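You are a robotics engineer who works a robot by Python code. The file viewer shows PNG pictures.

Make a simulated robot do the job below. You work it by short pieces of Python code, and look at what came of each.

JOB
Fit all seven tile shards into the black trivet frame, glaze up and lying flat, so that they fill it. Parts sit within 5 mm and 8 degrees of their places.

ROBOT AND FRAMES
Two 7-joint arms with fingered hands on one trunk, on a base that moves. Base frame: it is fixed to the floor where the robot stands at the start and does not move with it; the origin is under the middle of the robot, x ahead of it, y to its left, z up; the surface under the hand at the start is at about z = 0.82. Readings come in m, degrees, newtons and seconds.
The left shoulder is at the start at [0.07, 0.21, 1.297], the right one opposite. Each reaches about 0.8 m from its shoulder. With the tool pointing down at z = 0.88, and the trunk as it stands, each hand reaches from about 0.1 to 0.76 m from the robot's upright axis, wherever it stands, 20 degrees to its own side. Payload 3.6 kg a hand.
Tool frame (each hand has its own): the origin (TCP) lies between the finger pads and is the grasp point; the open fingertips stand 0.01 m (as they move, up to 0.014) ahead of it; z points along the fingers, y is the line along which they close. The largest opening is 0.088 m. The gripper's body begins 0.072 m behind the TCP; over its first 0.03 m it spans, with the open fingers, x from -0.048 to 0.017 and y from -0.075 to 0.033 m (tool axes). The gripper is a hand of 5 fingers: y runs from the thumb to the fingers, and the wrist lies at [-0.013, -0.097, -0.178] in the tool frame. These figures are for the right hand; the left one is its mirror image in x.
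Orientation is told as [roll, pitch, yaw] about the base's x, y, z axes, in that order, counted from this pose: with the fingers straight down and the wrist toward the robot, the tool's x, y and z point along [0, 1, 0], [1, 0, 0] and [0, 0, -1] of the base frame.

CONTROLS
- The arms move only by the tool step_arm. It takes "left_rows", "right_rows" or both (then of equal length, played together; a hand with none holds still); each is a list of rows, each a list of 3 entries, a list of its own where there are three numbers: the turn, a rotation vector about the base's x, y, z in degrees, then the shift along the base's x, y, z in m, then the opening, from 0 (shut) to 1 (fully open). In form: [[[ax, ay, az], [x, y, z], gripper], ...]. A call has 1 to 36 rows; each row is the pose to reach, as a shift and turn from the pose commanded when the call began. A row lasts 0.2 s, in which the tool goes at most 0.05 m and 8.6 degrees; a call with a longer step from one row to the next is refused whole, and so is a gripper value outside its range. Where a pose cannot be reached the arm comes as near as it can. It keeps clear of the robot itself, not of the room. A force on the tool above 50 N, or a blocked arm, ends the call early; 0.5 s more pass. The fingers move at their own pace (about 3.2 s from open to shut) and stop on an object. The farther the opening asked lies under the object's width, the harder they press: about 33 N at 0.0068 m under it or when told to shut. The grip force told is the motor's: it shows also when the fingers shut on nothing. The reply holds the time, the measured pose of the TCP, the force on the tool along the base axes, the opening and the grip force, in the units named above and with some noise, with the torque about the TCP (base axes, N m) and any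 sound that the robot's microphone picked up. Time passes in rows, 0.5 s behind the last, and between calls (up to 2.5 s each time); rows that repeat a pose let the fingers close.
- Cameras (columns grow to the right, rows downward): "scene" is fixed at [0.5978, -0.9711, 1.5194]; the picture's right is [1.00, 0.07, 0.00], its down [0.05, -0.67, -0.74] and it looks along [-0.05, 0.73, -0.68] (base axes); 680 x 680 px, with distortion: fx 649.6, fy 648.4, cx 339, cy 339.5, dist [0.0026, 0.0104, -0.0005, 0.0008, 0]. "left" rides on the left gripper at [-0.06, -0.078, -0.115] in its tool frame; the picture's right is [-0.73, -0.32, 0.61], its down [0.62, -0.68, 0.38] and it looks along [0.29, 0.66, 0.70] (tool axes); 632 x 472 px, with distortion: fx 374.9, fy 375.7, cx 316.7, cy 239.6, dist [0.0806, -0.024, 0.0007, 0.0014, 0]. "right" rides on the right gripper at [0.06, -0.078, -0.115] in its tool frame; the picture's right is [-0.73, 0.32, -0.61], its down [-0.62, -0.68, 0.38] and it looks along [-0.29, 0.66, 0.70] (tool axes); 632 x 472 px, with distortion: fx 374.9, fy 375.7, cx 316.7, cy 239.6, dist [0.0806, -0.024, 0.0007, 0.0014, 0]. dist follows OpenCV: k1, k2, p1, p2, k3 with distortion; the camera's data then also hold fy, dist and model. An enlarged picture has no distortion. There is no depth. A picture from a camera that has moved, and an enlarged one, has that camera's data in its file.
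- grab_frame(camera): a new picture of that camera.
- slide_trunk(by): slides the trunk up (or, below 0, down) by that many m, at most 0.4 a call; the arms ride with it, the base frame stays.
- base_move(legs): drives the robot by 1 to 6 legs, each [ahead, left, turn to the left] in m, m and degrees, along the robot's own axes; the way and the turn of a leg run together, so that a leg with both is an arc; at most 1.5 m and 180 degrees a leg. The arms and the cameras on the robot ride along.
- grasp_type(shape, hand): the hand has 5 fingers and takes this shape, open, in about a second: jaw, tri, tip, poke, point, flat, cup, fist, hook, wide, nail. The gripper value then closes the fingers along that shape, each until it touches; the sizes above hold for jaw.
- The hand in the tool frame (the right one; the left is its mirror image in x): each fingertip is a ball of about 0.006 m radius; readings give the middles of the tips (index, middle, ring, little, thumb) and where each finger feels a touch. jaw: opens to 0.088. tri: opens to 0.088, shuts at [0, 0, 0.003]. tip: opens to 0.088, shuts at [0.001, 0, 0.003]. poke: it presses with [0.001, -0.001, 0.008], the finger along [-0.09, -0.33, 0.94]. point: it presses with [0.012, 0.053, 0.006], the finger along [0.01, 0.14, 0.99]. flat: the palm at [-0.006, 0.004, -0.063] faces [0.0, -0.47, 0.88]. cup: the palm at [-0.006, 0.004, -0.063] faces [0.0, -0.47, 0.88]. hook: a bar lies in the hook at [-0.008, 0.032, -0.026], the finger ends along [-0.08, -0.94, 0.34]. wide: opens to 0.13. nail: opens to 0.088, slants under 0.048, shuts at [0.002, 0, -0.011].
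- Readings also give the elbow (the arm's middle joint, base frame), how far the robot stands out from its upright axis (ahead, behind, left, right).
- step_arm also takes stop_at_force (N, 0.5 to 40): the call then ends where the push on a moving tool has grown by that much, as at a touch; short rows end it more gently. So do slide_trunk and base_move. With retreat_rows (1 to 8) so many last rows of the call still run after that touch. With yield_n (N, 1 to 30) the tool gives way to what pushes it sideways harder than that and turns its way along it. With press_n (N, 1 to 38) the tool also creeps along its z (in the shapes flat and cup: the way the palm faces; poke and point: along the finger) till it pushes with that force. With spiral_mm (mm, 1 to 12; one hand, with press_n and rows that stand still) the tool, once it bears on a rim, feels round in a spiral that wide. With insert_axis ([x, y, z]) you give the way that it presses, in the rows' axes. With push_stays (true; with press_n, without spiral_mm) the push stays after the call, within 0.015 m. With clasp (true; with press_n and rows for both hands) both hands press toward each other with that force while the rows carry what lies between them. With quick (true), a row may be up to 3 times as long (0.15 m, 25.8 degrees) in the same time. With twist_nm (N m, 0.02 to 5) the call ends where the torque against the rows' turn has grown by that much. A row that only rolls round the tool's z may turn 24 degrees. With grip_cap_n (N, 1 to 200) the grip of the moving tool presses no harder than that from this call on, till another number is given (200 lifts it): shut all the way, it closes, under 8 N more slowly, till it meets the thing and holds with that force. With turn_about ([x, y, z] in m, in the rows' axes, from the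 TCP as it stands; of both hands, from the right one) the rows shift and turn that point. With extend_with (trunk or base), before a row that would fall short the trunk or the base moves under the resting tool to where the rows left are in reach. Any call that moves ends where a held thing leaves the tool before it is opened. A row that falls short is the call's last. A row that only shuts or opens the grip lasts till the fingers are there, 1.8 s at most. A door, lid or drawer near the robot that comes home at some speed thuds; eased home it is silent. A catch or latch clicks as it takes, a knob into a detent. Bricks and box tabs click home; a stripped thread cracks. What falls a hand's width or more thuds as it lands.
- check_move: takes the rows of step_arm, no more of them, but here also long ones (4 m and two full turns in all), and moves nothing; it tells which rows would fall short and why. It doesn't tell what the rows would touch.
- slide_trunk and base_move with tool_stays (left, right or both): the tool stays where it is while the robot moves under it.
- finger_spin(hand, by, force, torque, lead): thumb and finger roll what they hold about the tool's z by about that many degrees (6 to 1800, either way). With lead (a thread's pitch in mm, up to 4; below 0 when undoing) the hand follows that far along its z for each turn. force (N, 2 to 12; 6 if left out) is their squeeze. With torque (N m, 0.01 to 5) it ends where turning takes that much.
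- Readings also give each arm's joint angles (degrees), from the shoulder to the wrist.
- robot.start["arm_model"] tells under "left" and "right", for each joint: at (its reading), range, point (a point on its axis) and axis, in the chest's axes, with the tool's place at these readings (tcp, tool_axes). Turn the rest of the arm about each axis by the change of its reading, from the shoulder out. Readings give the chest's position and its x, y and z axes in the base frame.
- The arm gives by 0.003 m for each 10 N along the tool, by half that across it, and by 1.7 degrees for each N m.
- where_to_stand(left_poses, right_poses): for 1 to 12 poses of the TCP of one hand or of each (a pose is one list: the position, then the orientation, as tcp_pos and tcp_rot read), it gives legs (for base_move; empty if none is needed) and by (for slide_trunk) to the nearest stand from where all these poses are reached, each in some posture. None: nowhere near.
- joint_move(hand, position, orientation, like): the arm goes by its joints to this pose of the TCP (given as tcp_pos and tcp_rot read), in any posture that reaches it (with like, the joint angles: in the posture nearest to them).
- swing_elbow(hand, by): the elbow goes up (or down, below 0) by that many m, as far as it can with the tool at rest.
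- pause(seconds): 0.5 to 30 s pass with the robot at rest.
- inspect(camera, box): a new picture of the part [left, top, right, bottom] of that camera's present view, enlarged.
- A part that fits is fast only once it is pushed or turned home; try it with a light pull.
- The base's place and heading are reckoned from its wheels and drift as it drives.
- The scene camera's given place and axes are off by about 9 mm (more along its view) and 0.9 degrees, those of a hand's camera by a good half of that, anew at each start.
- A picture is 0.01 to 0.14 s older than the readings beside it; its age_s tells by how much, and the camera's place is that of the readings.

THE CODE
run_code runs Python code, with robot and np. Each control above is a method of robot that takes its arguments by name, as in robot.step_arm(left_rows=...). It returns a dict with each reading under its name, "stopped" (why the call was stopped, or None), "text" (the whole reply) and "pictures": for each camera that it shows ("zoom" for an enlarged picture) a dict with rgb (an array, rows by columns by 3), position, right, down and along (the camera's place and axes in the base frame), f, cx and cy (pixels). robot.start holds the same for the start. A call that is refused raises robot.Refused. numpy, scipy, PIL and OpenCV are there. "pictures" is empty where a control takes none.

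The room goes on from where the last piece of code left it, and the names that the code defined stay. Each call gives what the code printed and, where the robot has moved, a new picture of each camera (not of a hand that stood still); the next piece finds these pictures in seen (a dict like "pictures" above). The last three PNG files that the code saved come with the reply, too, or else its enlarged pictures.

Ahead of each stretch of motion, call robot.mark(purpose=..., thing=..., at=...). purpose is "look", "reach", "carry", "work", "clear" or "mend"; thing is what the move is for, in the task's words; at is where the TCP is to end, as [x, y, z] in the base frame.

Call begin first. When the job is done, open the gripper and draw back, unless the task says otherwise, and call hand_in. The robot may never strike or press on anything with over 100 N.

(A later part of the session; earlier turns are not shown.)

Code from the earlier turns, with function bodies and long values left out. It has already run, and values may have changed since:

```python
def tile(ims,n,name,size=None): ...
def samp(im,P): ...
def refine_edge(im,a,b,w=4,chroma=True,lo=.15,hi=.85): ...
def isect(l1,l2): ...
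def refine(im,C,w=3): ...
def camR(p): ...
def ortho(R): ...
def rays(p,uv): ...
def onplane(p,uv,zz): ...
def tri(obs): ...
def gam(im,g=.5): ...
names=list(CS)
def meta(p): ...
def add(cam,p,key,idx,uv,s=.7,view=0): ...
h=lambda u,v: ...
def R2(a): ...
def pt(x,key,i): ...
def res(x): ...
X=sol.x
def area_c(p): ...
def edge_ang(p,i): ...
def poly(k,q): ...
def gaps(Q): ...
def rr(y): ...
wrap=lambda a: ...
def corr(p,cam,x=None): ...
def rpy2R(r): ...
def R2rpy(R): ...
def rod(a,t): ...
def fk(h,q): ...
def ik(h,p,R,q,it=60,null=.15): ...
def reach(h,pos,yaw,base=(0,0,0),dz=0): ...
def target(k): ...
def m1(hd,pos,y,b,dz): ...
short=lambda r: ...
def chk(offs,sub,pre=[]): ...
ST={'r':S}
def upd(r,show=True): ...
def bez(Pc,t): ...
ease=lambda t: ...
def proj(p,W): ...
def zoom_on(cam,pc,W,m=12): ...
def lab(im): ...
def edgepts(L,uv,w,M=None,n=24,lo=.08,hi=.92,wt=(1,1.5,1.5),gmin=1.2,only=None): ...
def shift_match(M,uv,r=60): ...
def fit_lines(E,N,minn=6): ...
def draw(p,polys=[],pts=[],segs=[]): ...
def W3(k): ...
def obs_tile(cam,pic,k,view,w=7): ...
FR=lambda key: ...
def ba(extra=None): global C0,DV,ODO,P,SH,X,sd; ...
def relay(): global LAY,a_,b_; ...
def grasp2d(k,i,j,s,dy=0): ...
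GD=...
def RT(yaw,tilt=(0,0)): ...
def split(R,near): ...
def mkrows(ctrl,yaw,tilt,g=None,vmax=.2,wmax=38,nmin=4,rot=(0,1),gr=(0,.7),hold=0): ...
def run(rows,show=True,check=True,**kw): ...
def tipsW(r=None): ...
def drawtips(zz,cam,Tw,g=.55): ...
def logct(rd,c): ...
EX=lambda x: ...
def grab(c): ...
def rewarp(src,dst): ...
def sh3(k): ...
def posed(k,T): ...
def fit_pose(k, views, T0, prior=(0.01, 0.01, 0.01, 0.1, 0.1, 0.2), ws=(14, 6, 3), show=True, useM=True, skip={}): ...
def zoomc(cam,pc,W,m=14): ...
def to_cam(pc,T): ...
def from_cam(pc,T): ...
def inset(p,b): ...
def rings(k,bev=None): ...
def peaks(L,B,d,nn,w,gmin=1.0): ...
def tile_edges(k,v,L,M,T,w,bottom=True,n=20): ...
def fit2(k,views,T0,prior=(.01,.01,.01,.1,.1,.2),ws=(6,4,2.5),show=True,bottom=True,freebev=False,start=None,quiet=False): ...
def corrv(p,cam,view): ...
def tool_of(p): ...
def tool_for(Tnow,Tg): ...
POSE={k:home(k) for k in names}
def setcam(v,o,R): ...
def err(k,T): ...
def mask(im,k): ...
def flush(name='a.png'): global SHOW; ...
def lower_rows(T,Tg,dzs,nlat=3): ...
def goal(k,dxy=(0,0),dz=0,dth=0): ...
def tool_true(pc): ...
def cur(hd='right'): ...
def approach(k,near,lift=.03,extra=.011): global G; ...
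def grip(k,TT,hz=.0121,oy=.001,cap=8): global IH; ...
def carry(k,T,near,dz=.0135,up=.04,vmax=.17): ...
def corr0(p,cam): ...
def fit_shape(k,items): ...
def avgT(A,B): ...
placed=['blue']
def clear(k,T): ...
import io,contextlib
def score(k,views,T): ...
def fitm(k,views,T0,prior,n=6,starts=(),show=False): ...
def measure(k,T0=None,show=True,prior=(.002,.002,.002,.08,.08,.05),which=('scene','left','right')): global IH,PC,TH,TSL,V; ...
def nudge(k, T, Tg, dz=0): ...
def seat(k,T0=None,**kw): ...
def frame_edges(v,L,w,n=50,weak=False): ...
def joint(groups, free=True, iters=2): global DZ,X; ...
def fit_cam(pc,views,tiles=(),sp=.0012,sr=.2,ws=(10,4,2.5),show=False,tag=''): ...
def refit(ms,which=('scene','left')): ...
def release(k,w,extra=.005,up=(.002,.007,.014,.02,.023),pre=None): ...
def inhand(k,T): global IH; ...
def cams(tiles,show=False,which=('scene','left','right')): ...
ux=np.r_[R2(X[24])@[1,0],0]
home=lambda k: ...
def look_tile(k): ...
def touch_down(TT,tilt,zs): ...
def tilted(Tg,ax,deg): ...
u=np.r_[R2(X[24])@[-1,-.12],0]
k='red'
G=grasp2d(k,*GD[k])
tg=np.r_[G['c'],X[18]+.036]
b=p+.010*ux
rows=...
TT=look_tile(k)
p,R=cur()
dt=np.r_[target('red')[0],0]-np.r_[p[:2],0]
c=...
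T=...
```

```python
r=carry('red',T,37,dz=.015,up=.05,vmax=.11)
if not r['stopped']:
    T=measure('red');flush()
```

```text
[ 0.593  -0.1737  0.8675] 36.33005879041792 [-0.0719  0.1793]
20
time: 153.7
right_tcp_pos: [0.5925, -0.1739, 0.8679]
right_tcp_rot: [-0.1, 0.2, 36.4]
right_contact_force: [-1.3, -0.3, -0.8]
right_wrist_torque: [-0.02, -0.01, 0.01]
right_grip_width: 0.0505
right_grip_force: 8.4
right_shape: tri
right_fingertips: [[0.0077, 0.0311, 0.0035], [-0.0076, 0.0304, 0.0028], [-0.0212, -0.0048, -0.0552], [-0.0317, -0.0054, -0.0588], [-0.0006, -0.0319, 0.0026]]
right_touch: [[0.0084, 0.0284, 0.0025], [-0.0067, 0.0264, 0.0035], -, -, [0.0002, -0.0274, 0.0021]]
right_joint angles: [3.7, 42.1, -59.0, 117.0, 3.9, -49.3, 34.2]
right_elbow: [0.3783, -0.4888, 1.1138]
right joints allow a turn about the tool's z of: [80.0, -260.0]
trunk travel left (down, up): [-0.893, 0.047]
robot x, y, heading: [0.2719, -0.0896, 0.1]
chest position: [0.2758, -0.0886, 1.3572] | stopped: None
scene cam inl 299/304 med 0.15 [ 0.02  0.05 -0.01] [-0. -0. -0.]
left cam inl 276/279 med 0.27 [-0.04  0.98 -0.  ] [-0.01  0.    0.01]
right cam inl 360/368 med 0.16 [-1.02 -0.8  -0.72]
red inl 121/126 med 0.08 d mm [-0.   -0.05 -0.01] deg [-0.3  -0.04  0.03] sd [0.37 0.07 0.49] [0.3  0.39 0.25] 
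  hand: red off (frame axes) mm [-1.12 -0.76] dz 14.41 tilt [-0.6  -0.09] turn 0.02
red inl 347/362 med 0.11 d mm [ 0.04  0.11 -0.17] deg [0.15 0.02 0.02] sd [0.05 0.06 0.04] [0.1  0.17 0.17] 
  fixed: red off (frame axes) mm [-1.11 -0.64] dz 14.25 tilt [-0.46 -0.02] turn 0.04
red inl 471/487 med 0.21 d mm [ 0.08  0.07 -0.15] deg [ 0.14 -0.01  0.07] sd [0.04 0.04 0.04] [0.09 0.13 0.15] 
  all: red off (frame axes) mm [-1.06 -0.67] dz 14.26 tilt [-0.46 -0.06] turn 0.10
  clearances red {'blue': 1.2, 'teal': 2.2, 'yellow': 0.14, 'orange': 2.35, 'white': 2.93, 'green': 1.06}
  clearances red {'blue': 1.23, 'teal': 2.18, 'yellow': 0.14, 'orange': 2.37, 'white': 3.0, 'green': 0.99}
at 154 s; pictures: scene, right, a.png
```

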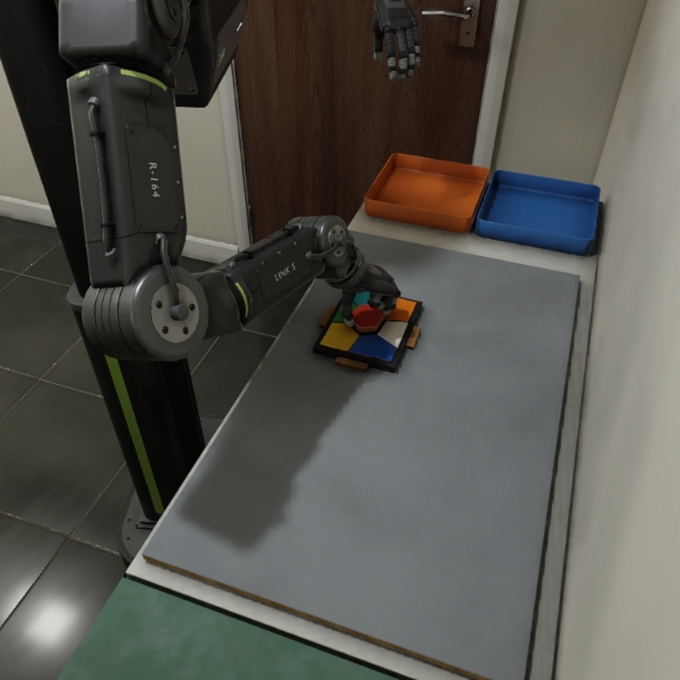

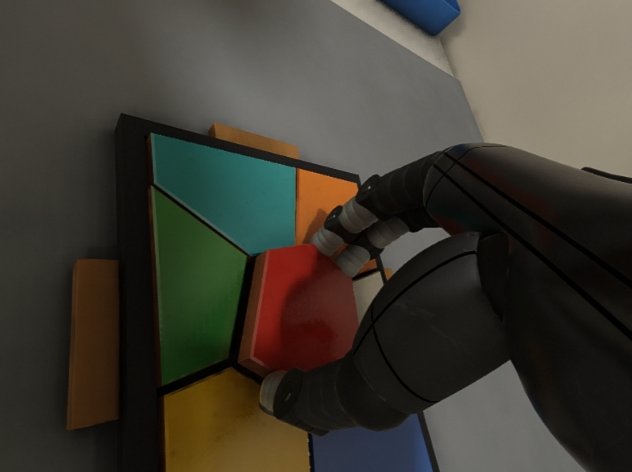

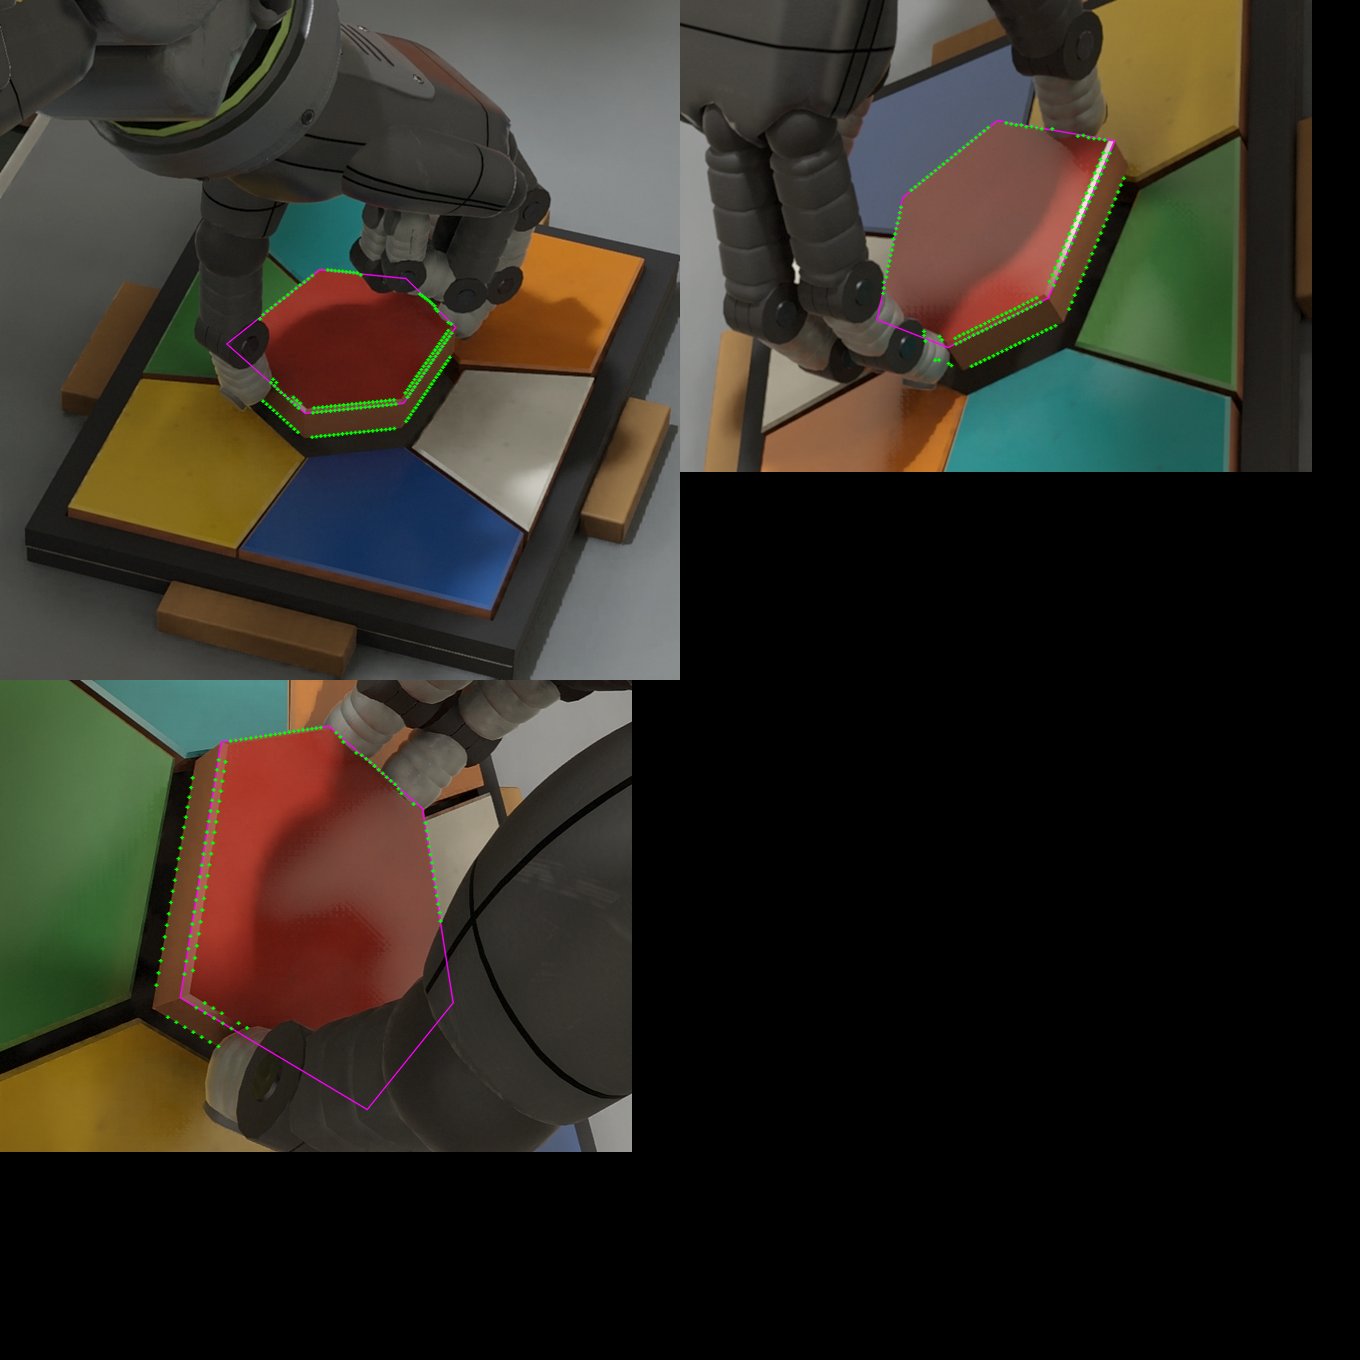

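```python
rows=lower_rows(T,goal('red',(-.0002,0)),np.array([13.5,12.5,11.5,10.5,9.7,9.1,8.8,8.8])*1e-3)
r=run(rows,stop_at_force=2.8)
T=measure('red');flush()
```

```text
time: 155.5
right_tcp_pos: [0.5925, -0.1732, 0.8616]
right_tcp_rot: [0.4, 0.1, 36.3]
right_contact_force: [0.5, 1.2, -0.6]
right_wrist_torque: [0.02, -0.01, 0.01]
right_grip_width: 0.0505
right_grip_force: 8.2
right_shape: tri
right_fingertips: [[0.0077, 0.0311, 0.0035], [-0.0076, 0.0304, 0.0028], [-0.0212, -0.0048, -0.0552], [-0.0317, -0.0054, -0.0588], [-0.0006, -0.0319, 0.0026]]
right_touch: [[0.0079, 0.0279, 0.0028], [-0.0082, 0.0267, 0.0028], -, -, [-0.0002, -0.0283, 0.003]]
right_joint angles: [3.7, 41.8, -59.0, 115.7, 4.1, -48.0, 34.1]
right_elbow: [0.376, -0.4872, 1.112]
right joints allow a turn about the tool's z of: [80.0, -260.0]
trunk travel left (down, up): [-0.893, 0.047]
robot x, y, heading: [0.2719, -0.0896, 0.1]
chest position: [0.2758, -0.0886, 1.3572] | stopped: None
scene cam inl 287/292 med 0.13 [ 0.02  0.05 -0.  ] [ 0. -0. -0.]
left cam inl 269/270 med 0.27 [-0.01  0.95 -0.  ] [-0.    0.    0.01]
right cam inl 385/393 med 0.16 [-1.35  0.66  0.25]
red inl 122/128 med 0.08 d mm [ 0.02  0.01 -0.03] deg [ 0.04 -0.03  0.03] sd [0.37 0.07 0.5 ] [0.31 0.39 0.25] 
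  hand: red off (frame axes) mm [-0.01 -0.04] dz 9.16 tilt [-0.13  0.13] turn 0.03
red inl 348/364 med 0.08 d mm [-0.06  0.07 -0.12] deg [0.07 0.1  0.  ] sd [0.05 0.05 0.04] [0.1  0.17 0.17] 
  fixed: red off (frame axes) mm [-0.09  0.01] dz 9.05 tilt [-0.08  0.24] turn 0.03
red inl 471/490 med 0.22 d mm [ 0.01  0.06 -0.09] deg [0.08 0.02 0.03] sd [0.04 0.04 0.04] [0.09 0.13 0.15] 
  all: red off (frame axes) mm [-0.01  0.02] dz 9.08 tilt [-0.06  0.17] turn 0.06
  clearances red {'blue': 1.35, 'teal': 1.66, 'yellow': 1.35, 'orange': 1.12, 'white': 2.01, 'green': 1.77}
  clearances red {'blue': 1.38, 'teal': 1.66, 'yellow': 1.29, 'orange': 1.2, 'white': 2.11, 'green': 1.68}
at 156 s; pictures: scene, right, a.png
```

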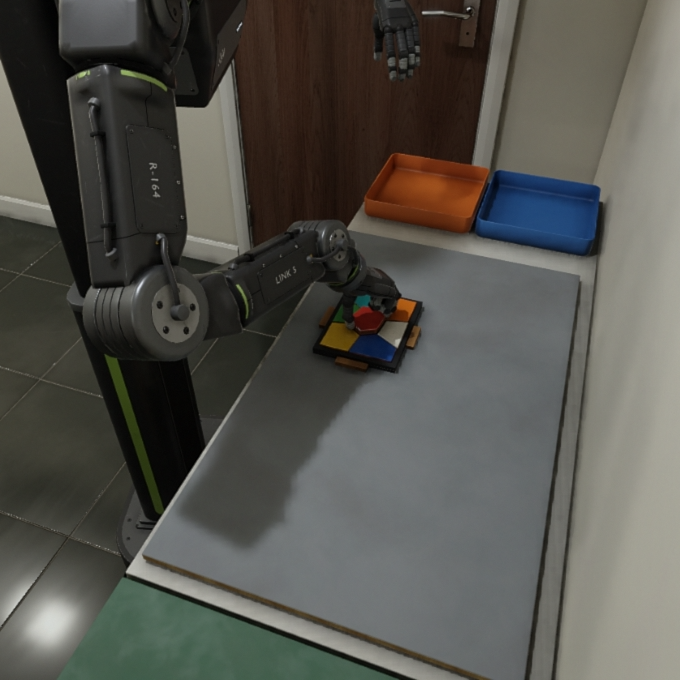

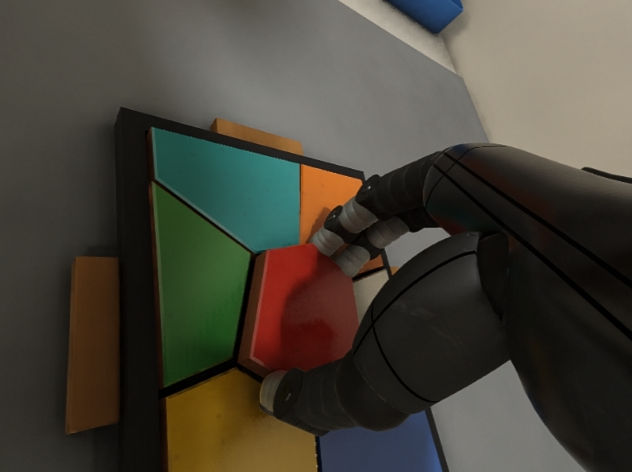

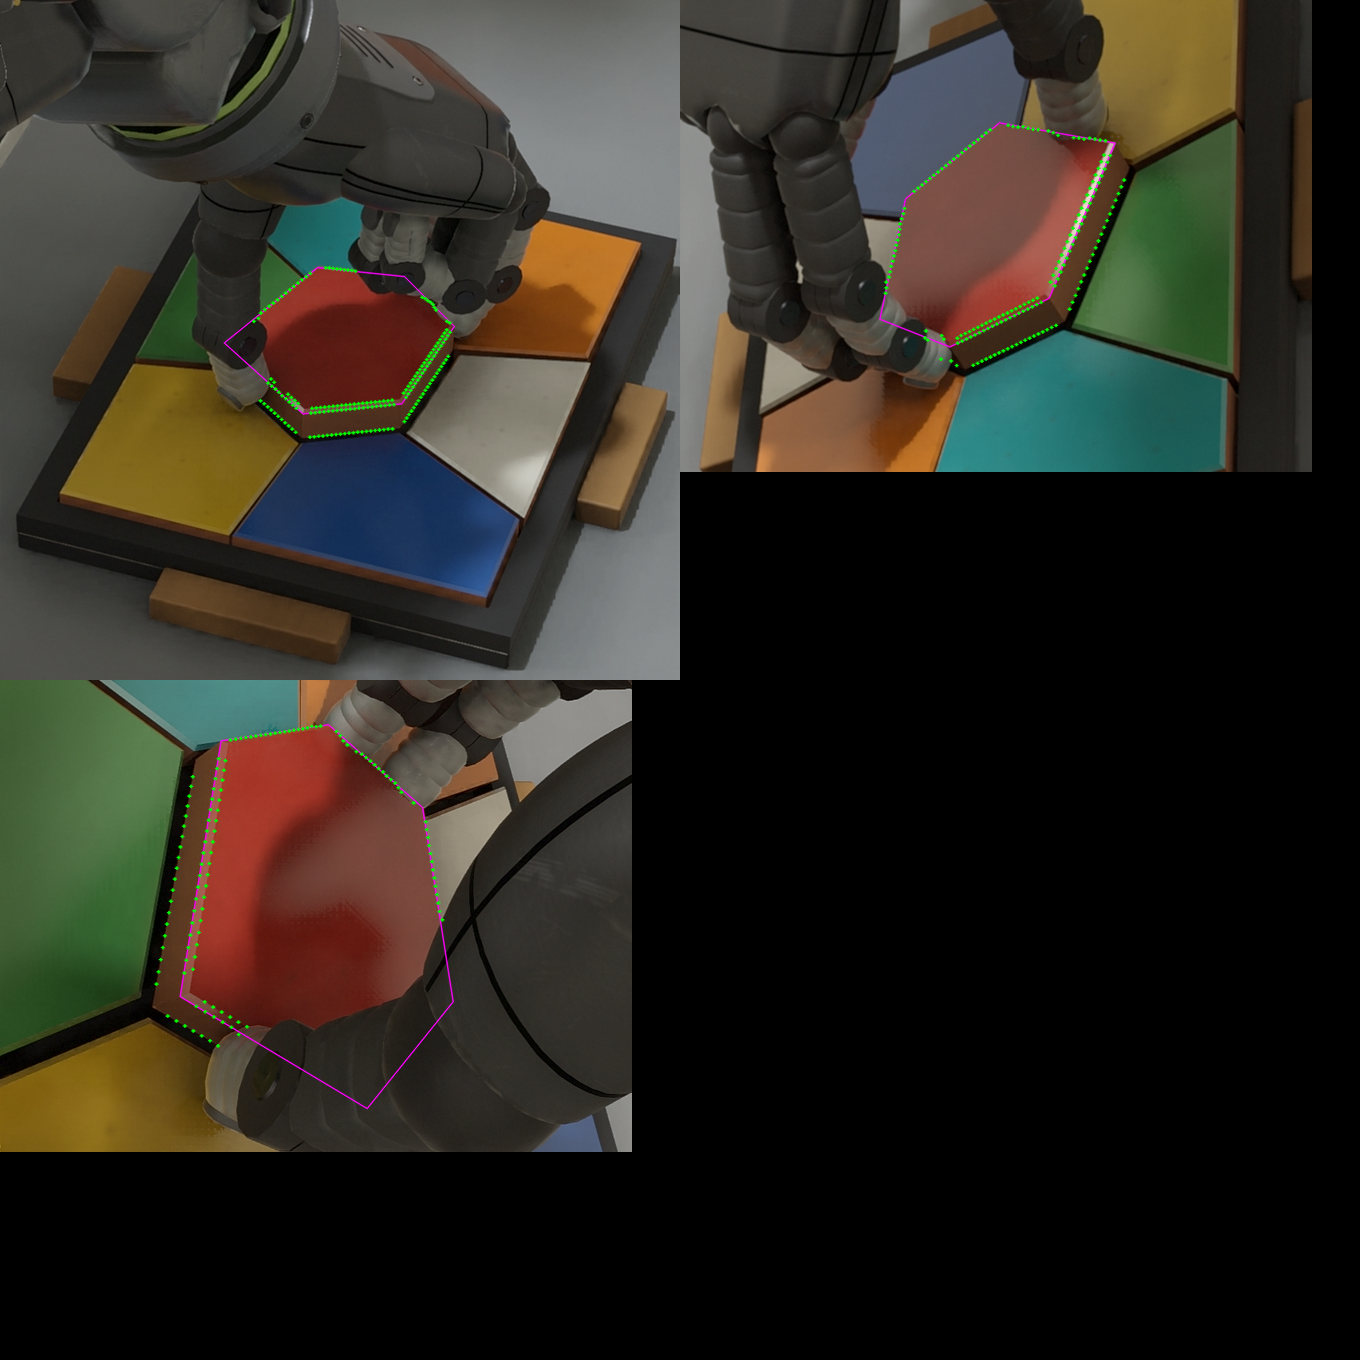

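```python
r=release('red',.0554,pre=(0,0,-.0004,0))
T=seat('red');ST['held']=None;flush()
```

```text
time: 158.3
right_tcp_pos: [0.5934, -0.1732, 0.8851]
right_tcp_rot: [0.4, 0.0, 36.3]
right_contact_force: [-0.2, 0.5, 0.4]
right_wrist_torque: [0.01, 0.02, 0.0]
right_grip_width: 0.0606
right_grip_force: 0.1
right_shape: tri
right_fingertips: [[0.0079, 0.0358, 0.0049], [-0.0071, 0.036, 0.0033], [-0.0209, -0.0053, -0.0479], [-0.0304, -0.0059, -0.0538], [0.0, -0.0372, 0.0035]]
right_joint angles: [4.2, 43.1, -58.3, 120.1, 5.7, -51.5, 33.9]
right_elbow: [0.3814, -0.4904, 1.1177]
right joints allow a turn about the tool's z of: [80.0, -260.0]
trunk travel left (down, up): [-0.893, 0.047]
robot x, y, heading: [0.2719, -0.0896, 0.1]
chest position: [0.2758, -0.0886, 1.3572] | stopped: None
scene cam inl 355/367 med 0.19 [ 0.    0.05 -0.02] [-0. -0.  0.]
left cam inl 343/345 med 0.28 [-0.01  0.99 -0.05] [-0.01  0.   -0.  ]
right cam inl 494/504 med 0.21 [-0.36  0.38 -0.31]
red inl 147/147 med 0.09 d mm [-0.83 -0.9  -0.09] deg [-0.05 -0.29 -0.68] sd [0.22 0.04 0.38] [0.25 0.32 0.19] 
  hand: red off (frame axes) mm [-0.56 -1.09] dz -0.09 tilt [ 0.03 -0.29] turn -0.68
red inl 362/378 med 0.17 d mm [-0.03  0.08  0.08] deg [0.04 0.11 0.02] sd [0.04 0.05 0.04] [0.1  0.14 0.16] 
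  fixed: red off (frame axes) mm [-0.61 -1.02] dz -0.00 tilt [ 0.04 -0.18] turn -0.66
red inl 509/525 med 0.14 d mm [-0.03  0.02  0.07] deg [-0.04  0.09  0.  ] sd [0.03 0.03 0.04] [0.08 0.11 0.13] 
  all: red off (frame axes) mm [-0.6  -1.08] dz -0.02 tilt [-0.04 -0.22] turn -0.68
  clearances red {'blue': 0.52, 'teal': 2.56, 'yellow': 0.12, 'orange': 2.43, 'white': 2.3, 'green': 1.38}
  clearances red {'blue': 0.6, 'teal': 2.49, 'yellow': 0.17, 'orange': 2.39, 'white': 2.34, 'green': 1.34}
red inl 361/378 med 0.18 d mm [-0.03  0.    0.  ] deg [ 0.   -0.   -0.66] sd [0.04 0.04 0.01] [0.01 0.01 0.2 ] 
  flat: red off (frame axes) mm [-0.64 -1.02] dz 0.00 tilt [ 0. -0.] turn -0.66
  clearances red {'blue': 0.62, 'teal': 2.49, 'yellow': 0.13, 'orange': 2.43, 'white': 2.39, 'green': 1.29}
at 158 s; pictures: scene, right, a.png
```

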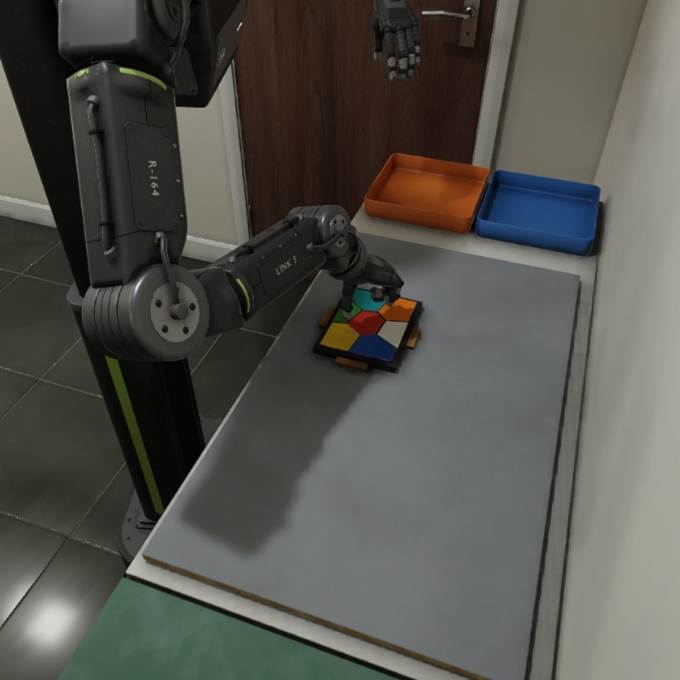

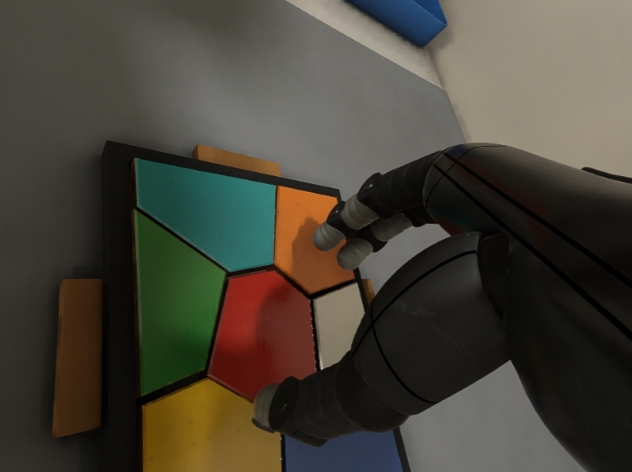

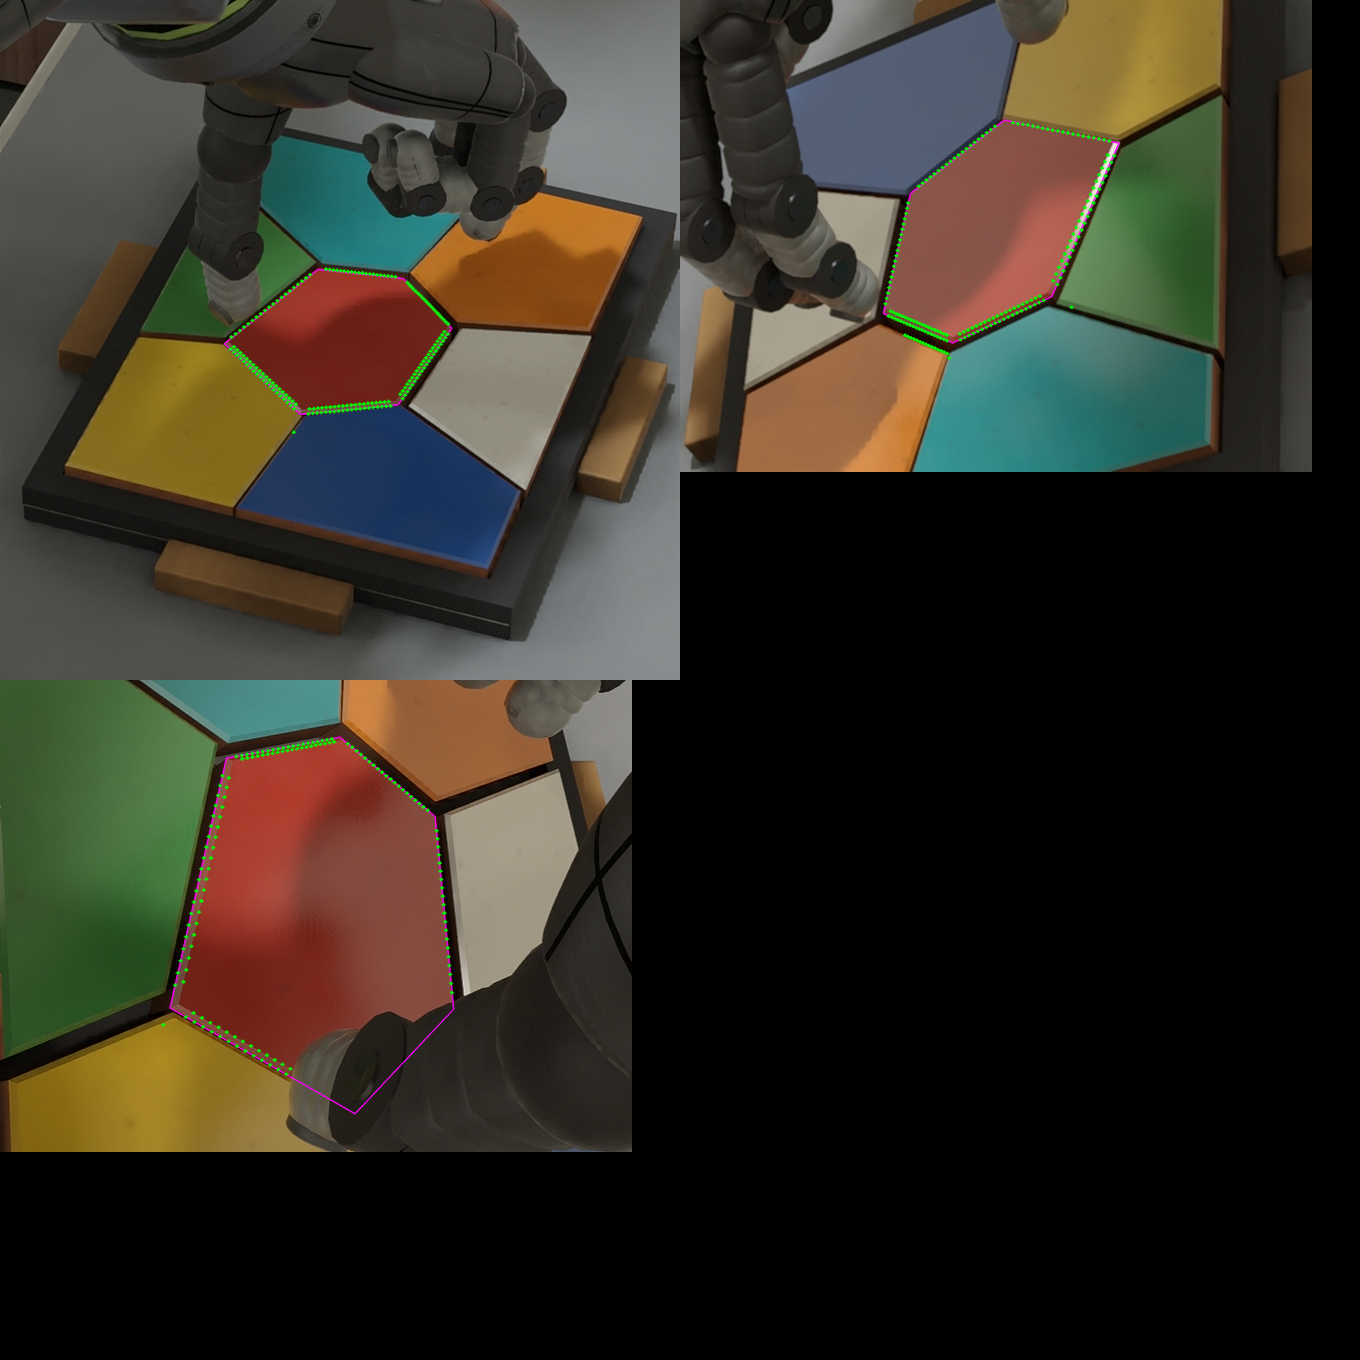

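```python
p,R=cur();tg=np.array([.56,-.43,1.02])
robot.mark(purpose='clear',thing='trivet frame',at=tg.tolist())
r=run(mkrows([p+[0,0,.09],tg],20,(0,0),g=1.))
PC=cams(names,False,('scene','left'))
for m in names:
    vs=[zoomc(c,PC[c],posed(m,POSE[m]),10) for c in PC]
    with contextlib.redirect_stdout(io.StringIO()): Tn=fitm(m,vs,POSE[m],(.002,.002,.002,.06,.06,.05),3)
    print(round(score(m,vs,Tn)),end=' ');err(m,Tn)
tile([zoomc(c,PC[c],FR('ot'),10)['rgb'] for c in PC],2,'a.png')
```

```text
time: 161.8
right_tcp_pos: [0.5598, -0.4283, 1.0204]
right_tcp_rot: [0.3, -0.1, 19.9]
right_contact_force: [0.0, -0.4, 0.4]
right_wrist_torque: [0.03, -0.01, -0.02]
right_grip_width: 0.0861
right_grip_force: 0.0
right_shape: tri
right_fingertips: [[0.0072, 0.05, 0.0025], [-0.0071, 0.0505, 0.0035], [-0.021, -0.0057, -0.0466], [-0.0304, -0.0059, -0.0538], [0.0002, -0.0506, 0.0014]]
right_joint angles: [1.3, 110.0, -60.0, 138.0, -21.5, -20.9, 102.9]
right_elbow: [0.359, -0.5969, 1.4389]
right joints allow a turn about the tool's z of: [20.0, -110.0]
trunk travel left (down, up): [-0.893, 0.047]
robot x, y, heading: [0.2719, -0.0896, 0.1]
chest position: [0.2751, -0.0896, 1.3579] | stopped: None
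scene cam inl 257/262 med 0.20 [-0.02  0.04 -0.02] [-0.  0.  0.]
left cam inl 471/471 med 0.28 [-0.12  0.58  0.02] [-0.02 -0.   -0.  ]
238 orange off (frame axes) mm [0.21 0.45] dz -0.11 tilt [-0.07 -0.02] turn -1.05
184 teal off (frame axes) mm [0.61 0.74] dz 0.02 tilt [-0.09 -0.04] turn -0.09
114 green off (frame axes) mm [-0.76  2.16] dz 0.88 tilt [-0.3  -0.05] turn 0.39
167 red off (frame axes) mm [-0.99 -0.28] dz 0.73 tilt [-0.13 -0.2 ] turn -0.61
188 white off (frame axes) mm [ 0.74 -0.61] dz -0.02 tilt [-0.09 -0.13] turn -0.07
169 yellow off (frame axes) mm [ 0.22 -0.66] dz -0.10 tilt [-0.34 -0.02] turn -0.32
185 blue off (frame axes) mm [-0.31 -0.39] dz -0.09 tilt [-0.35 -0.01] turn 0.19
at 162 s; pictures: scene, right, a.png
```

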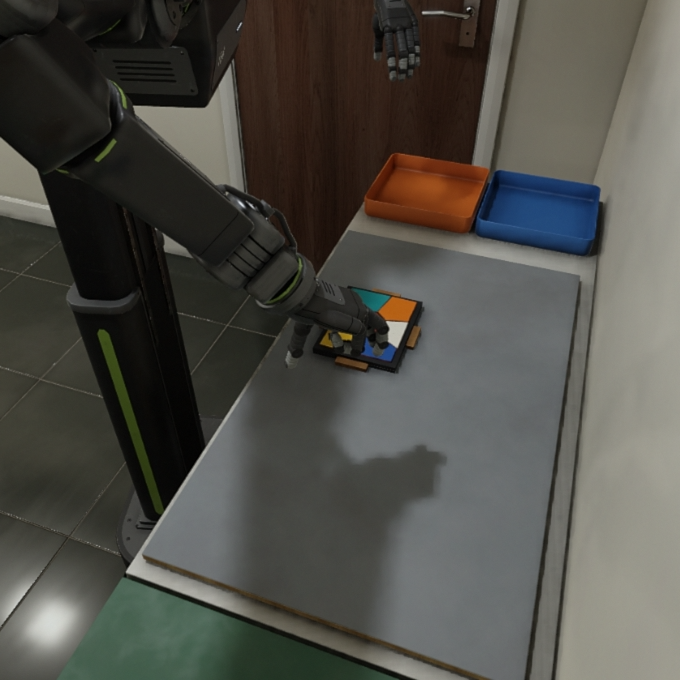

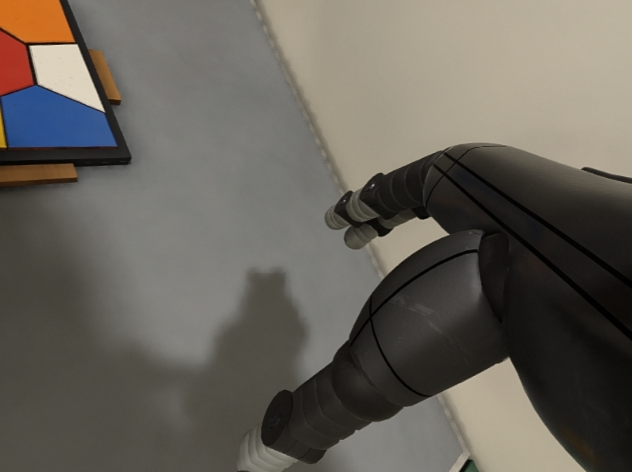

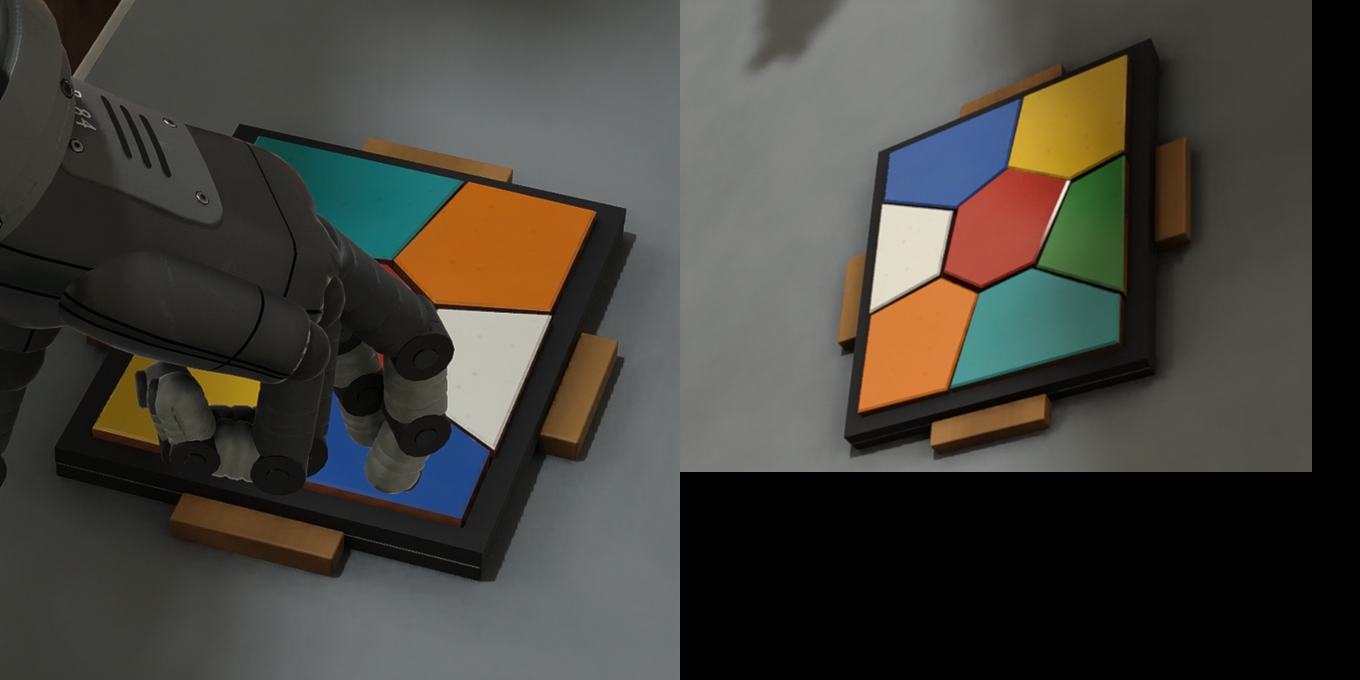

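Request:
hand_in()

```text
Handed in.
```

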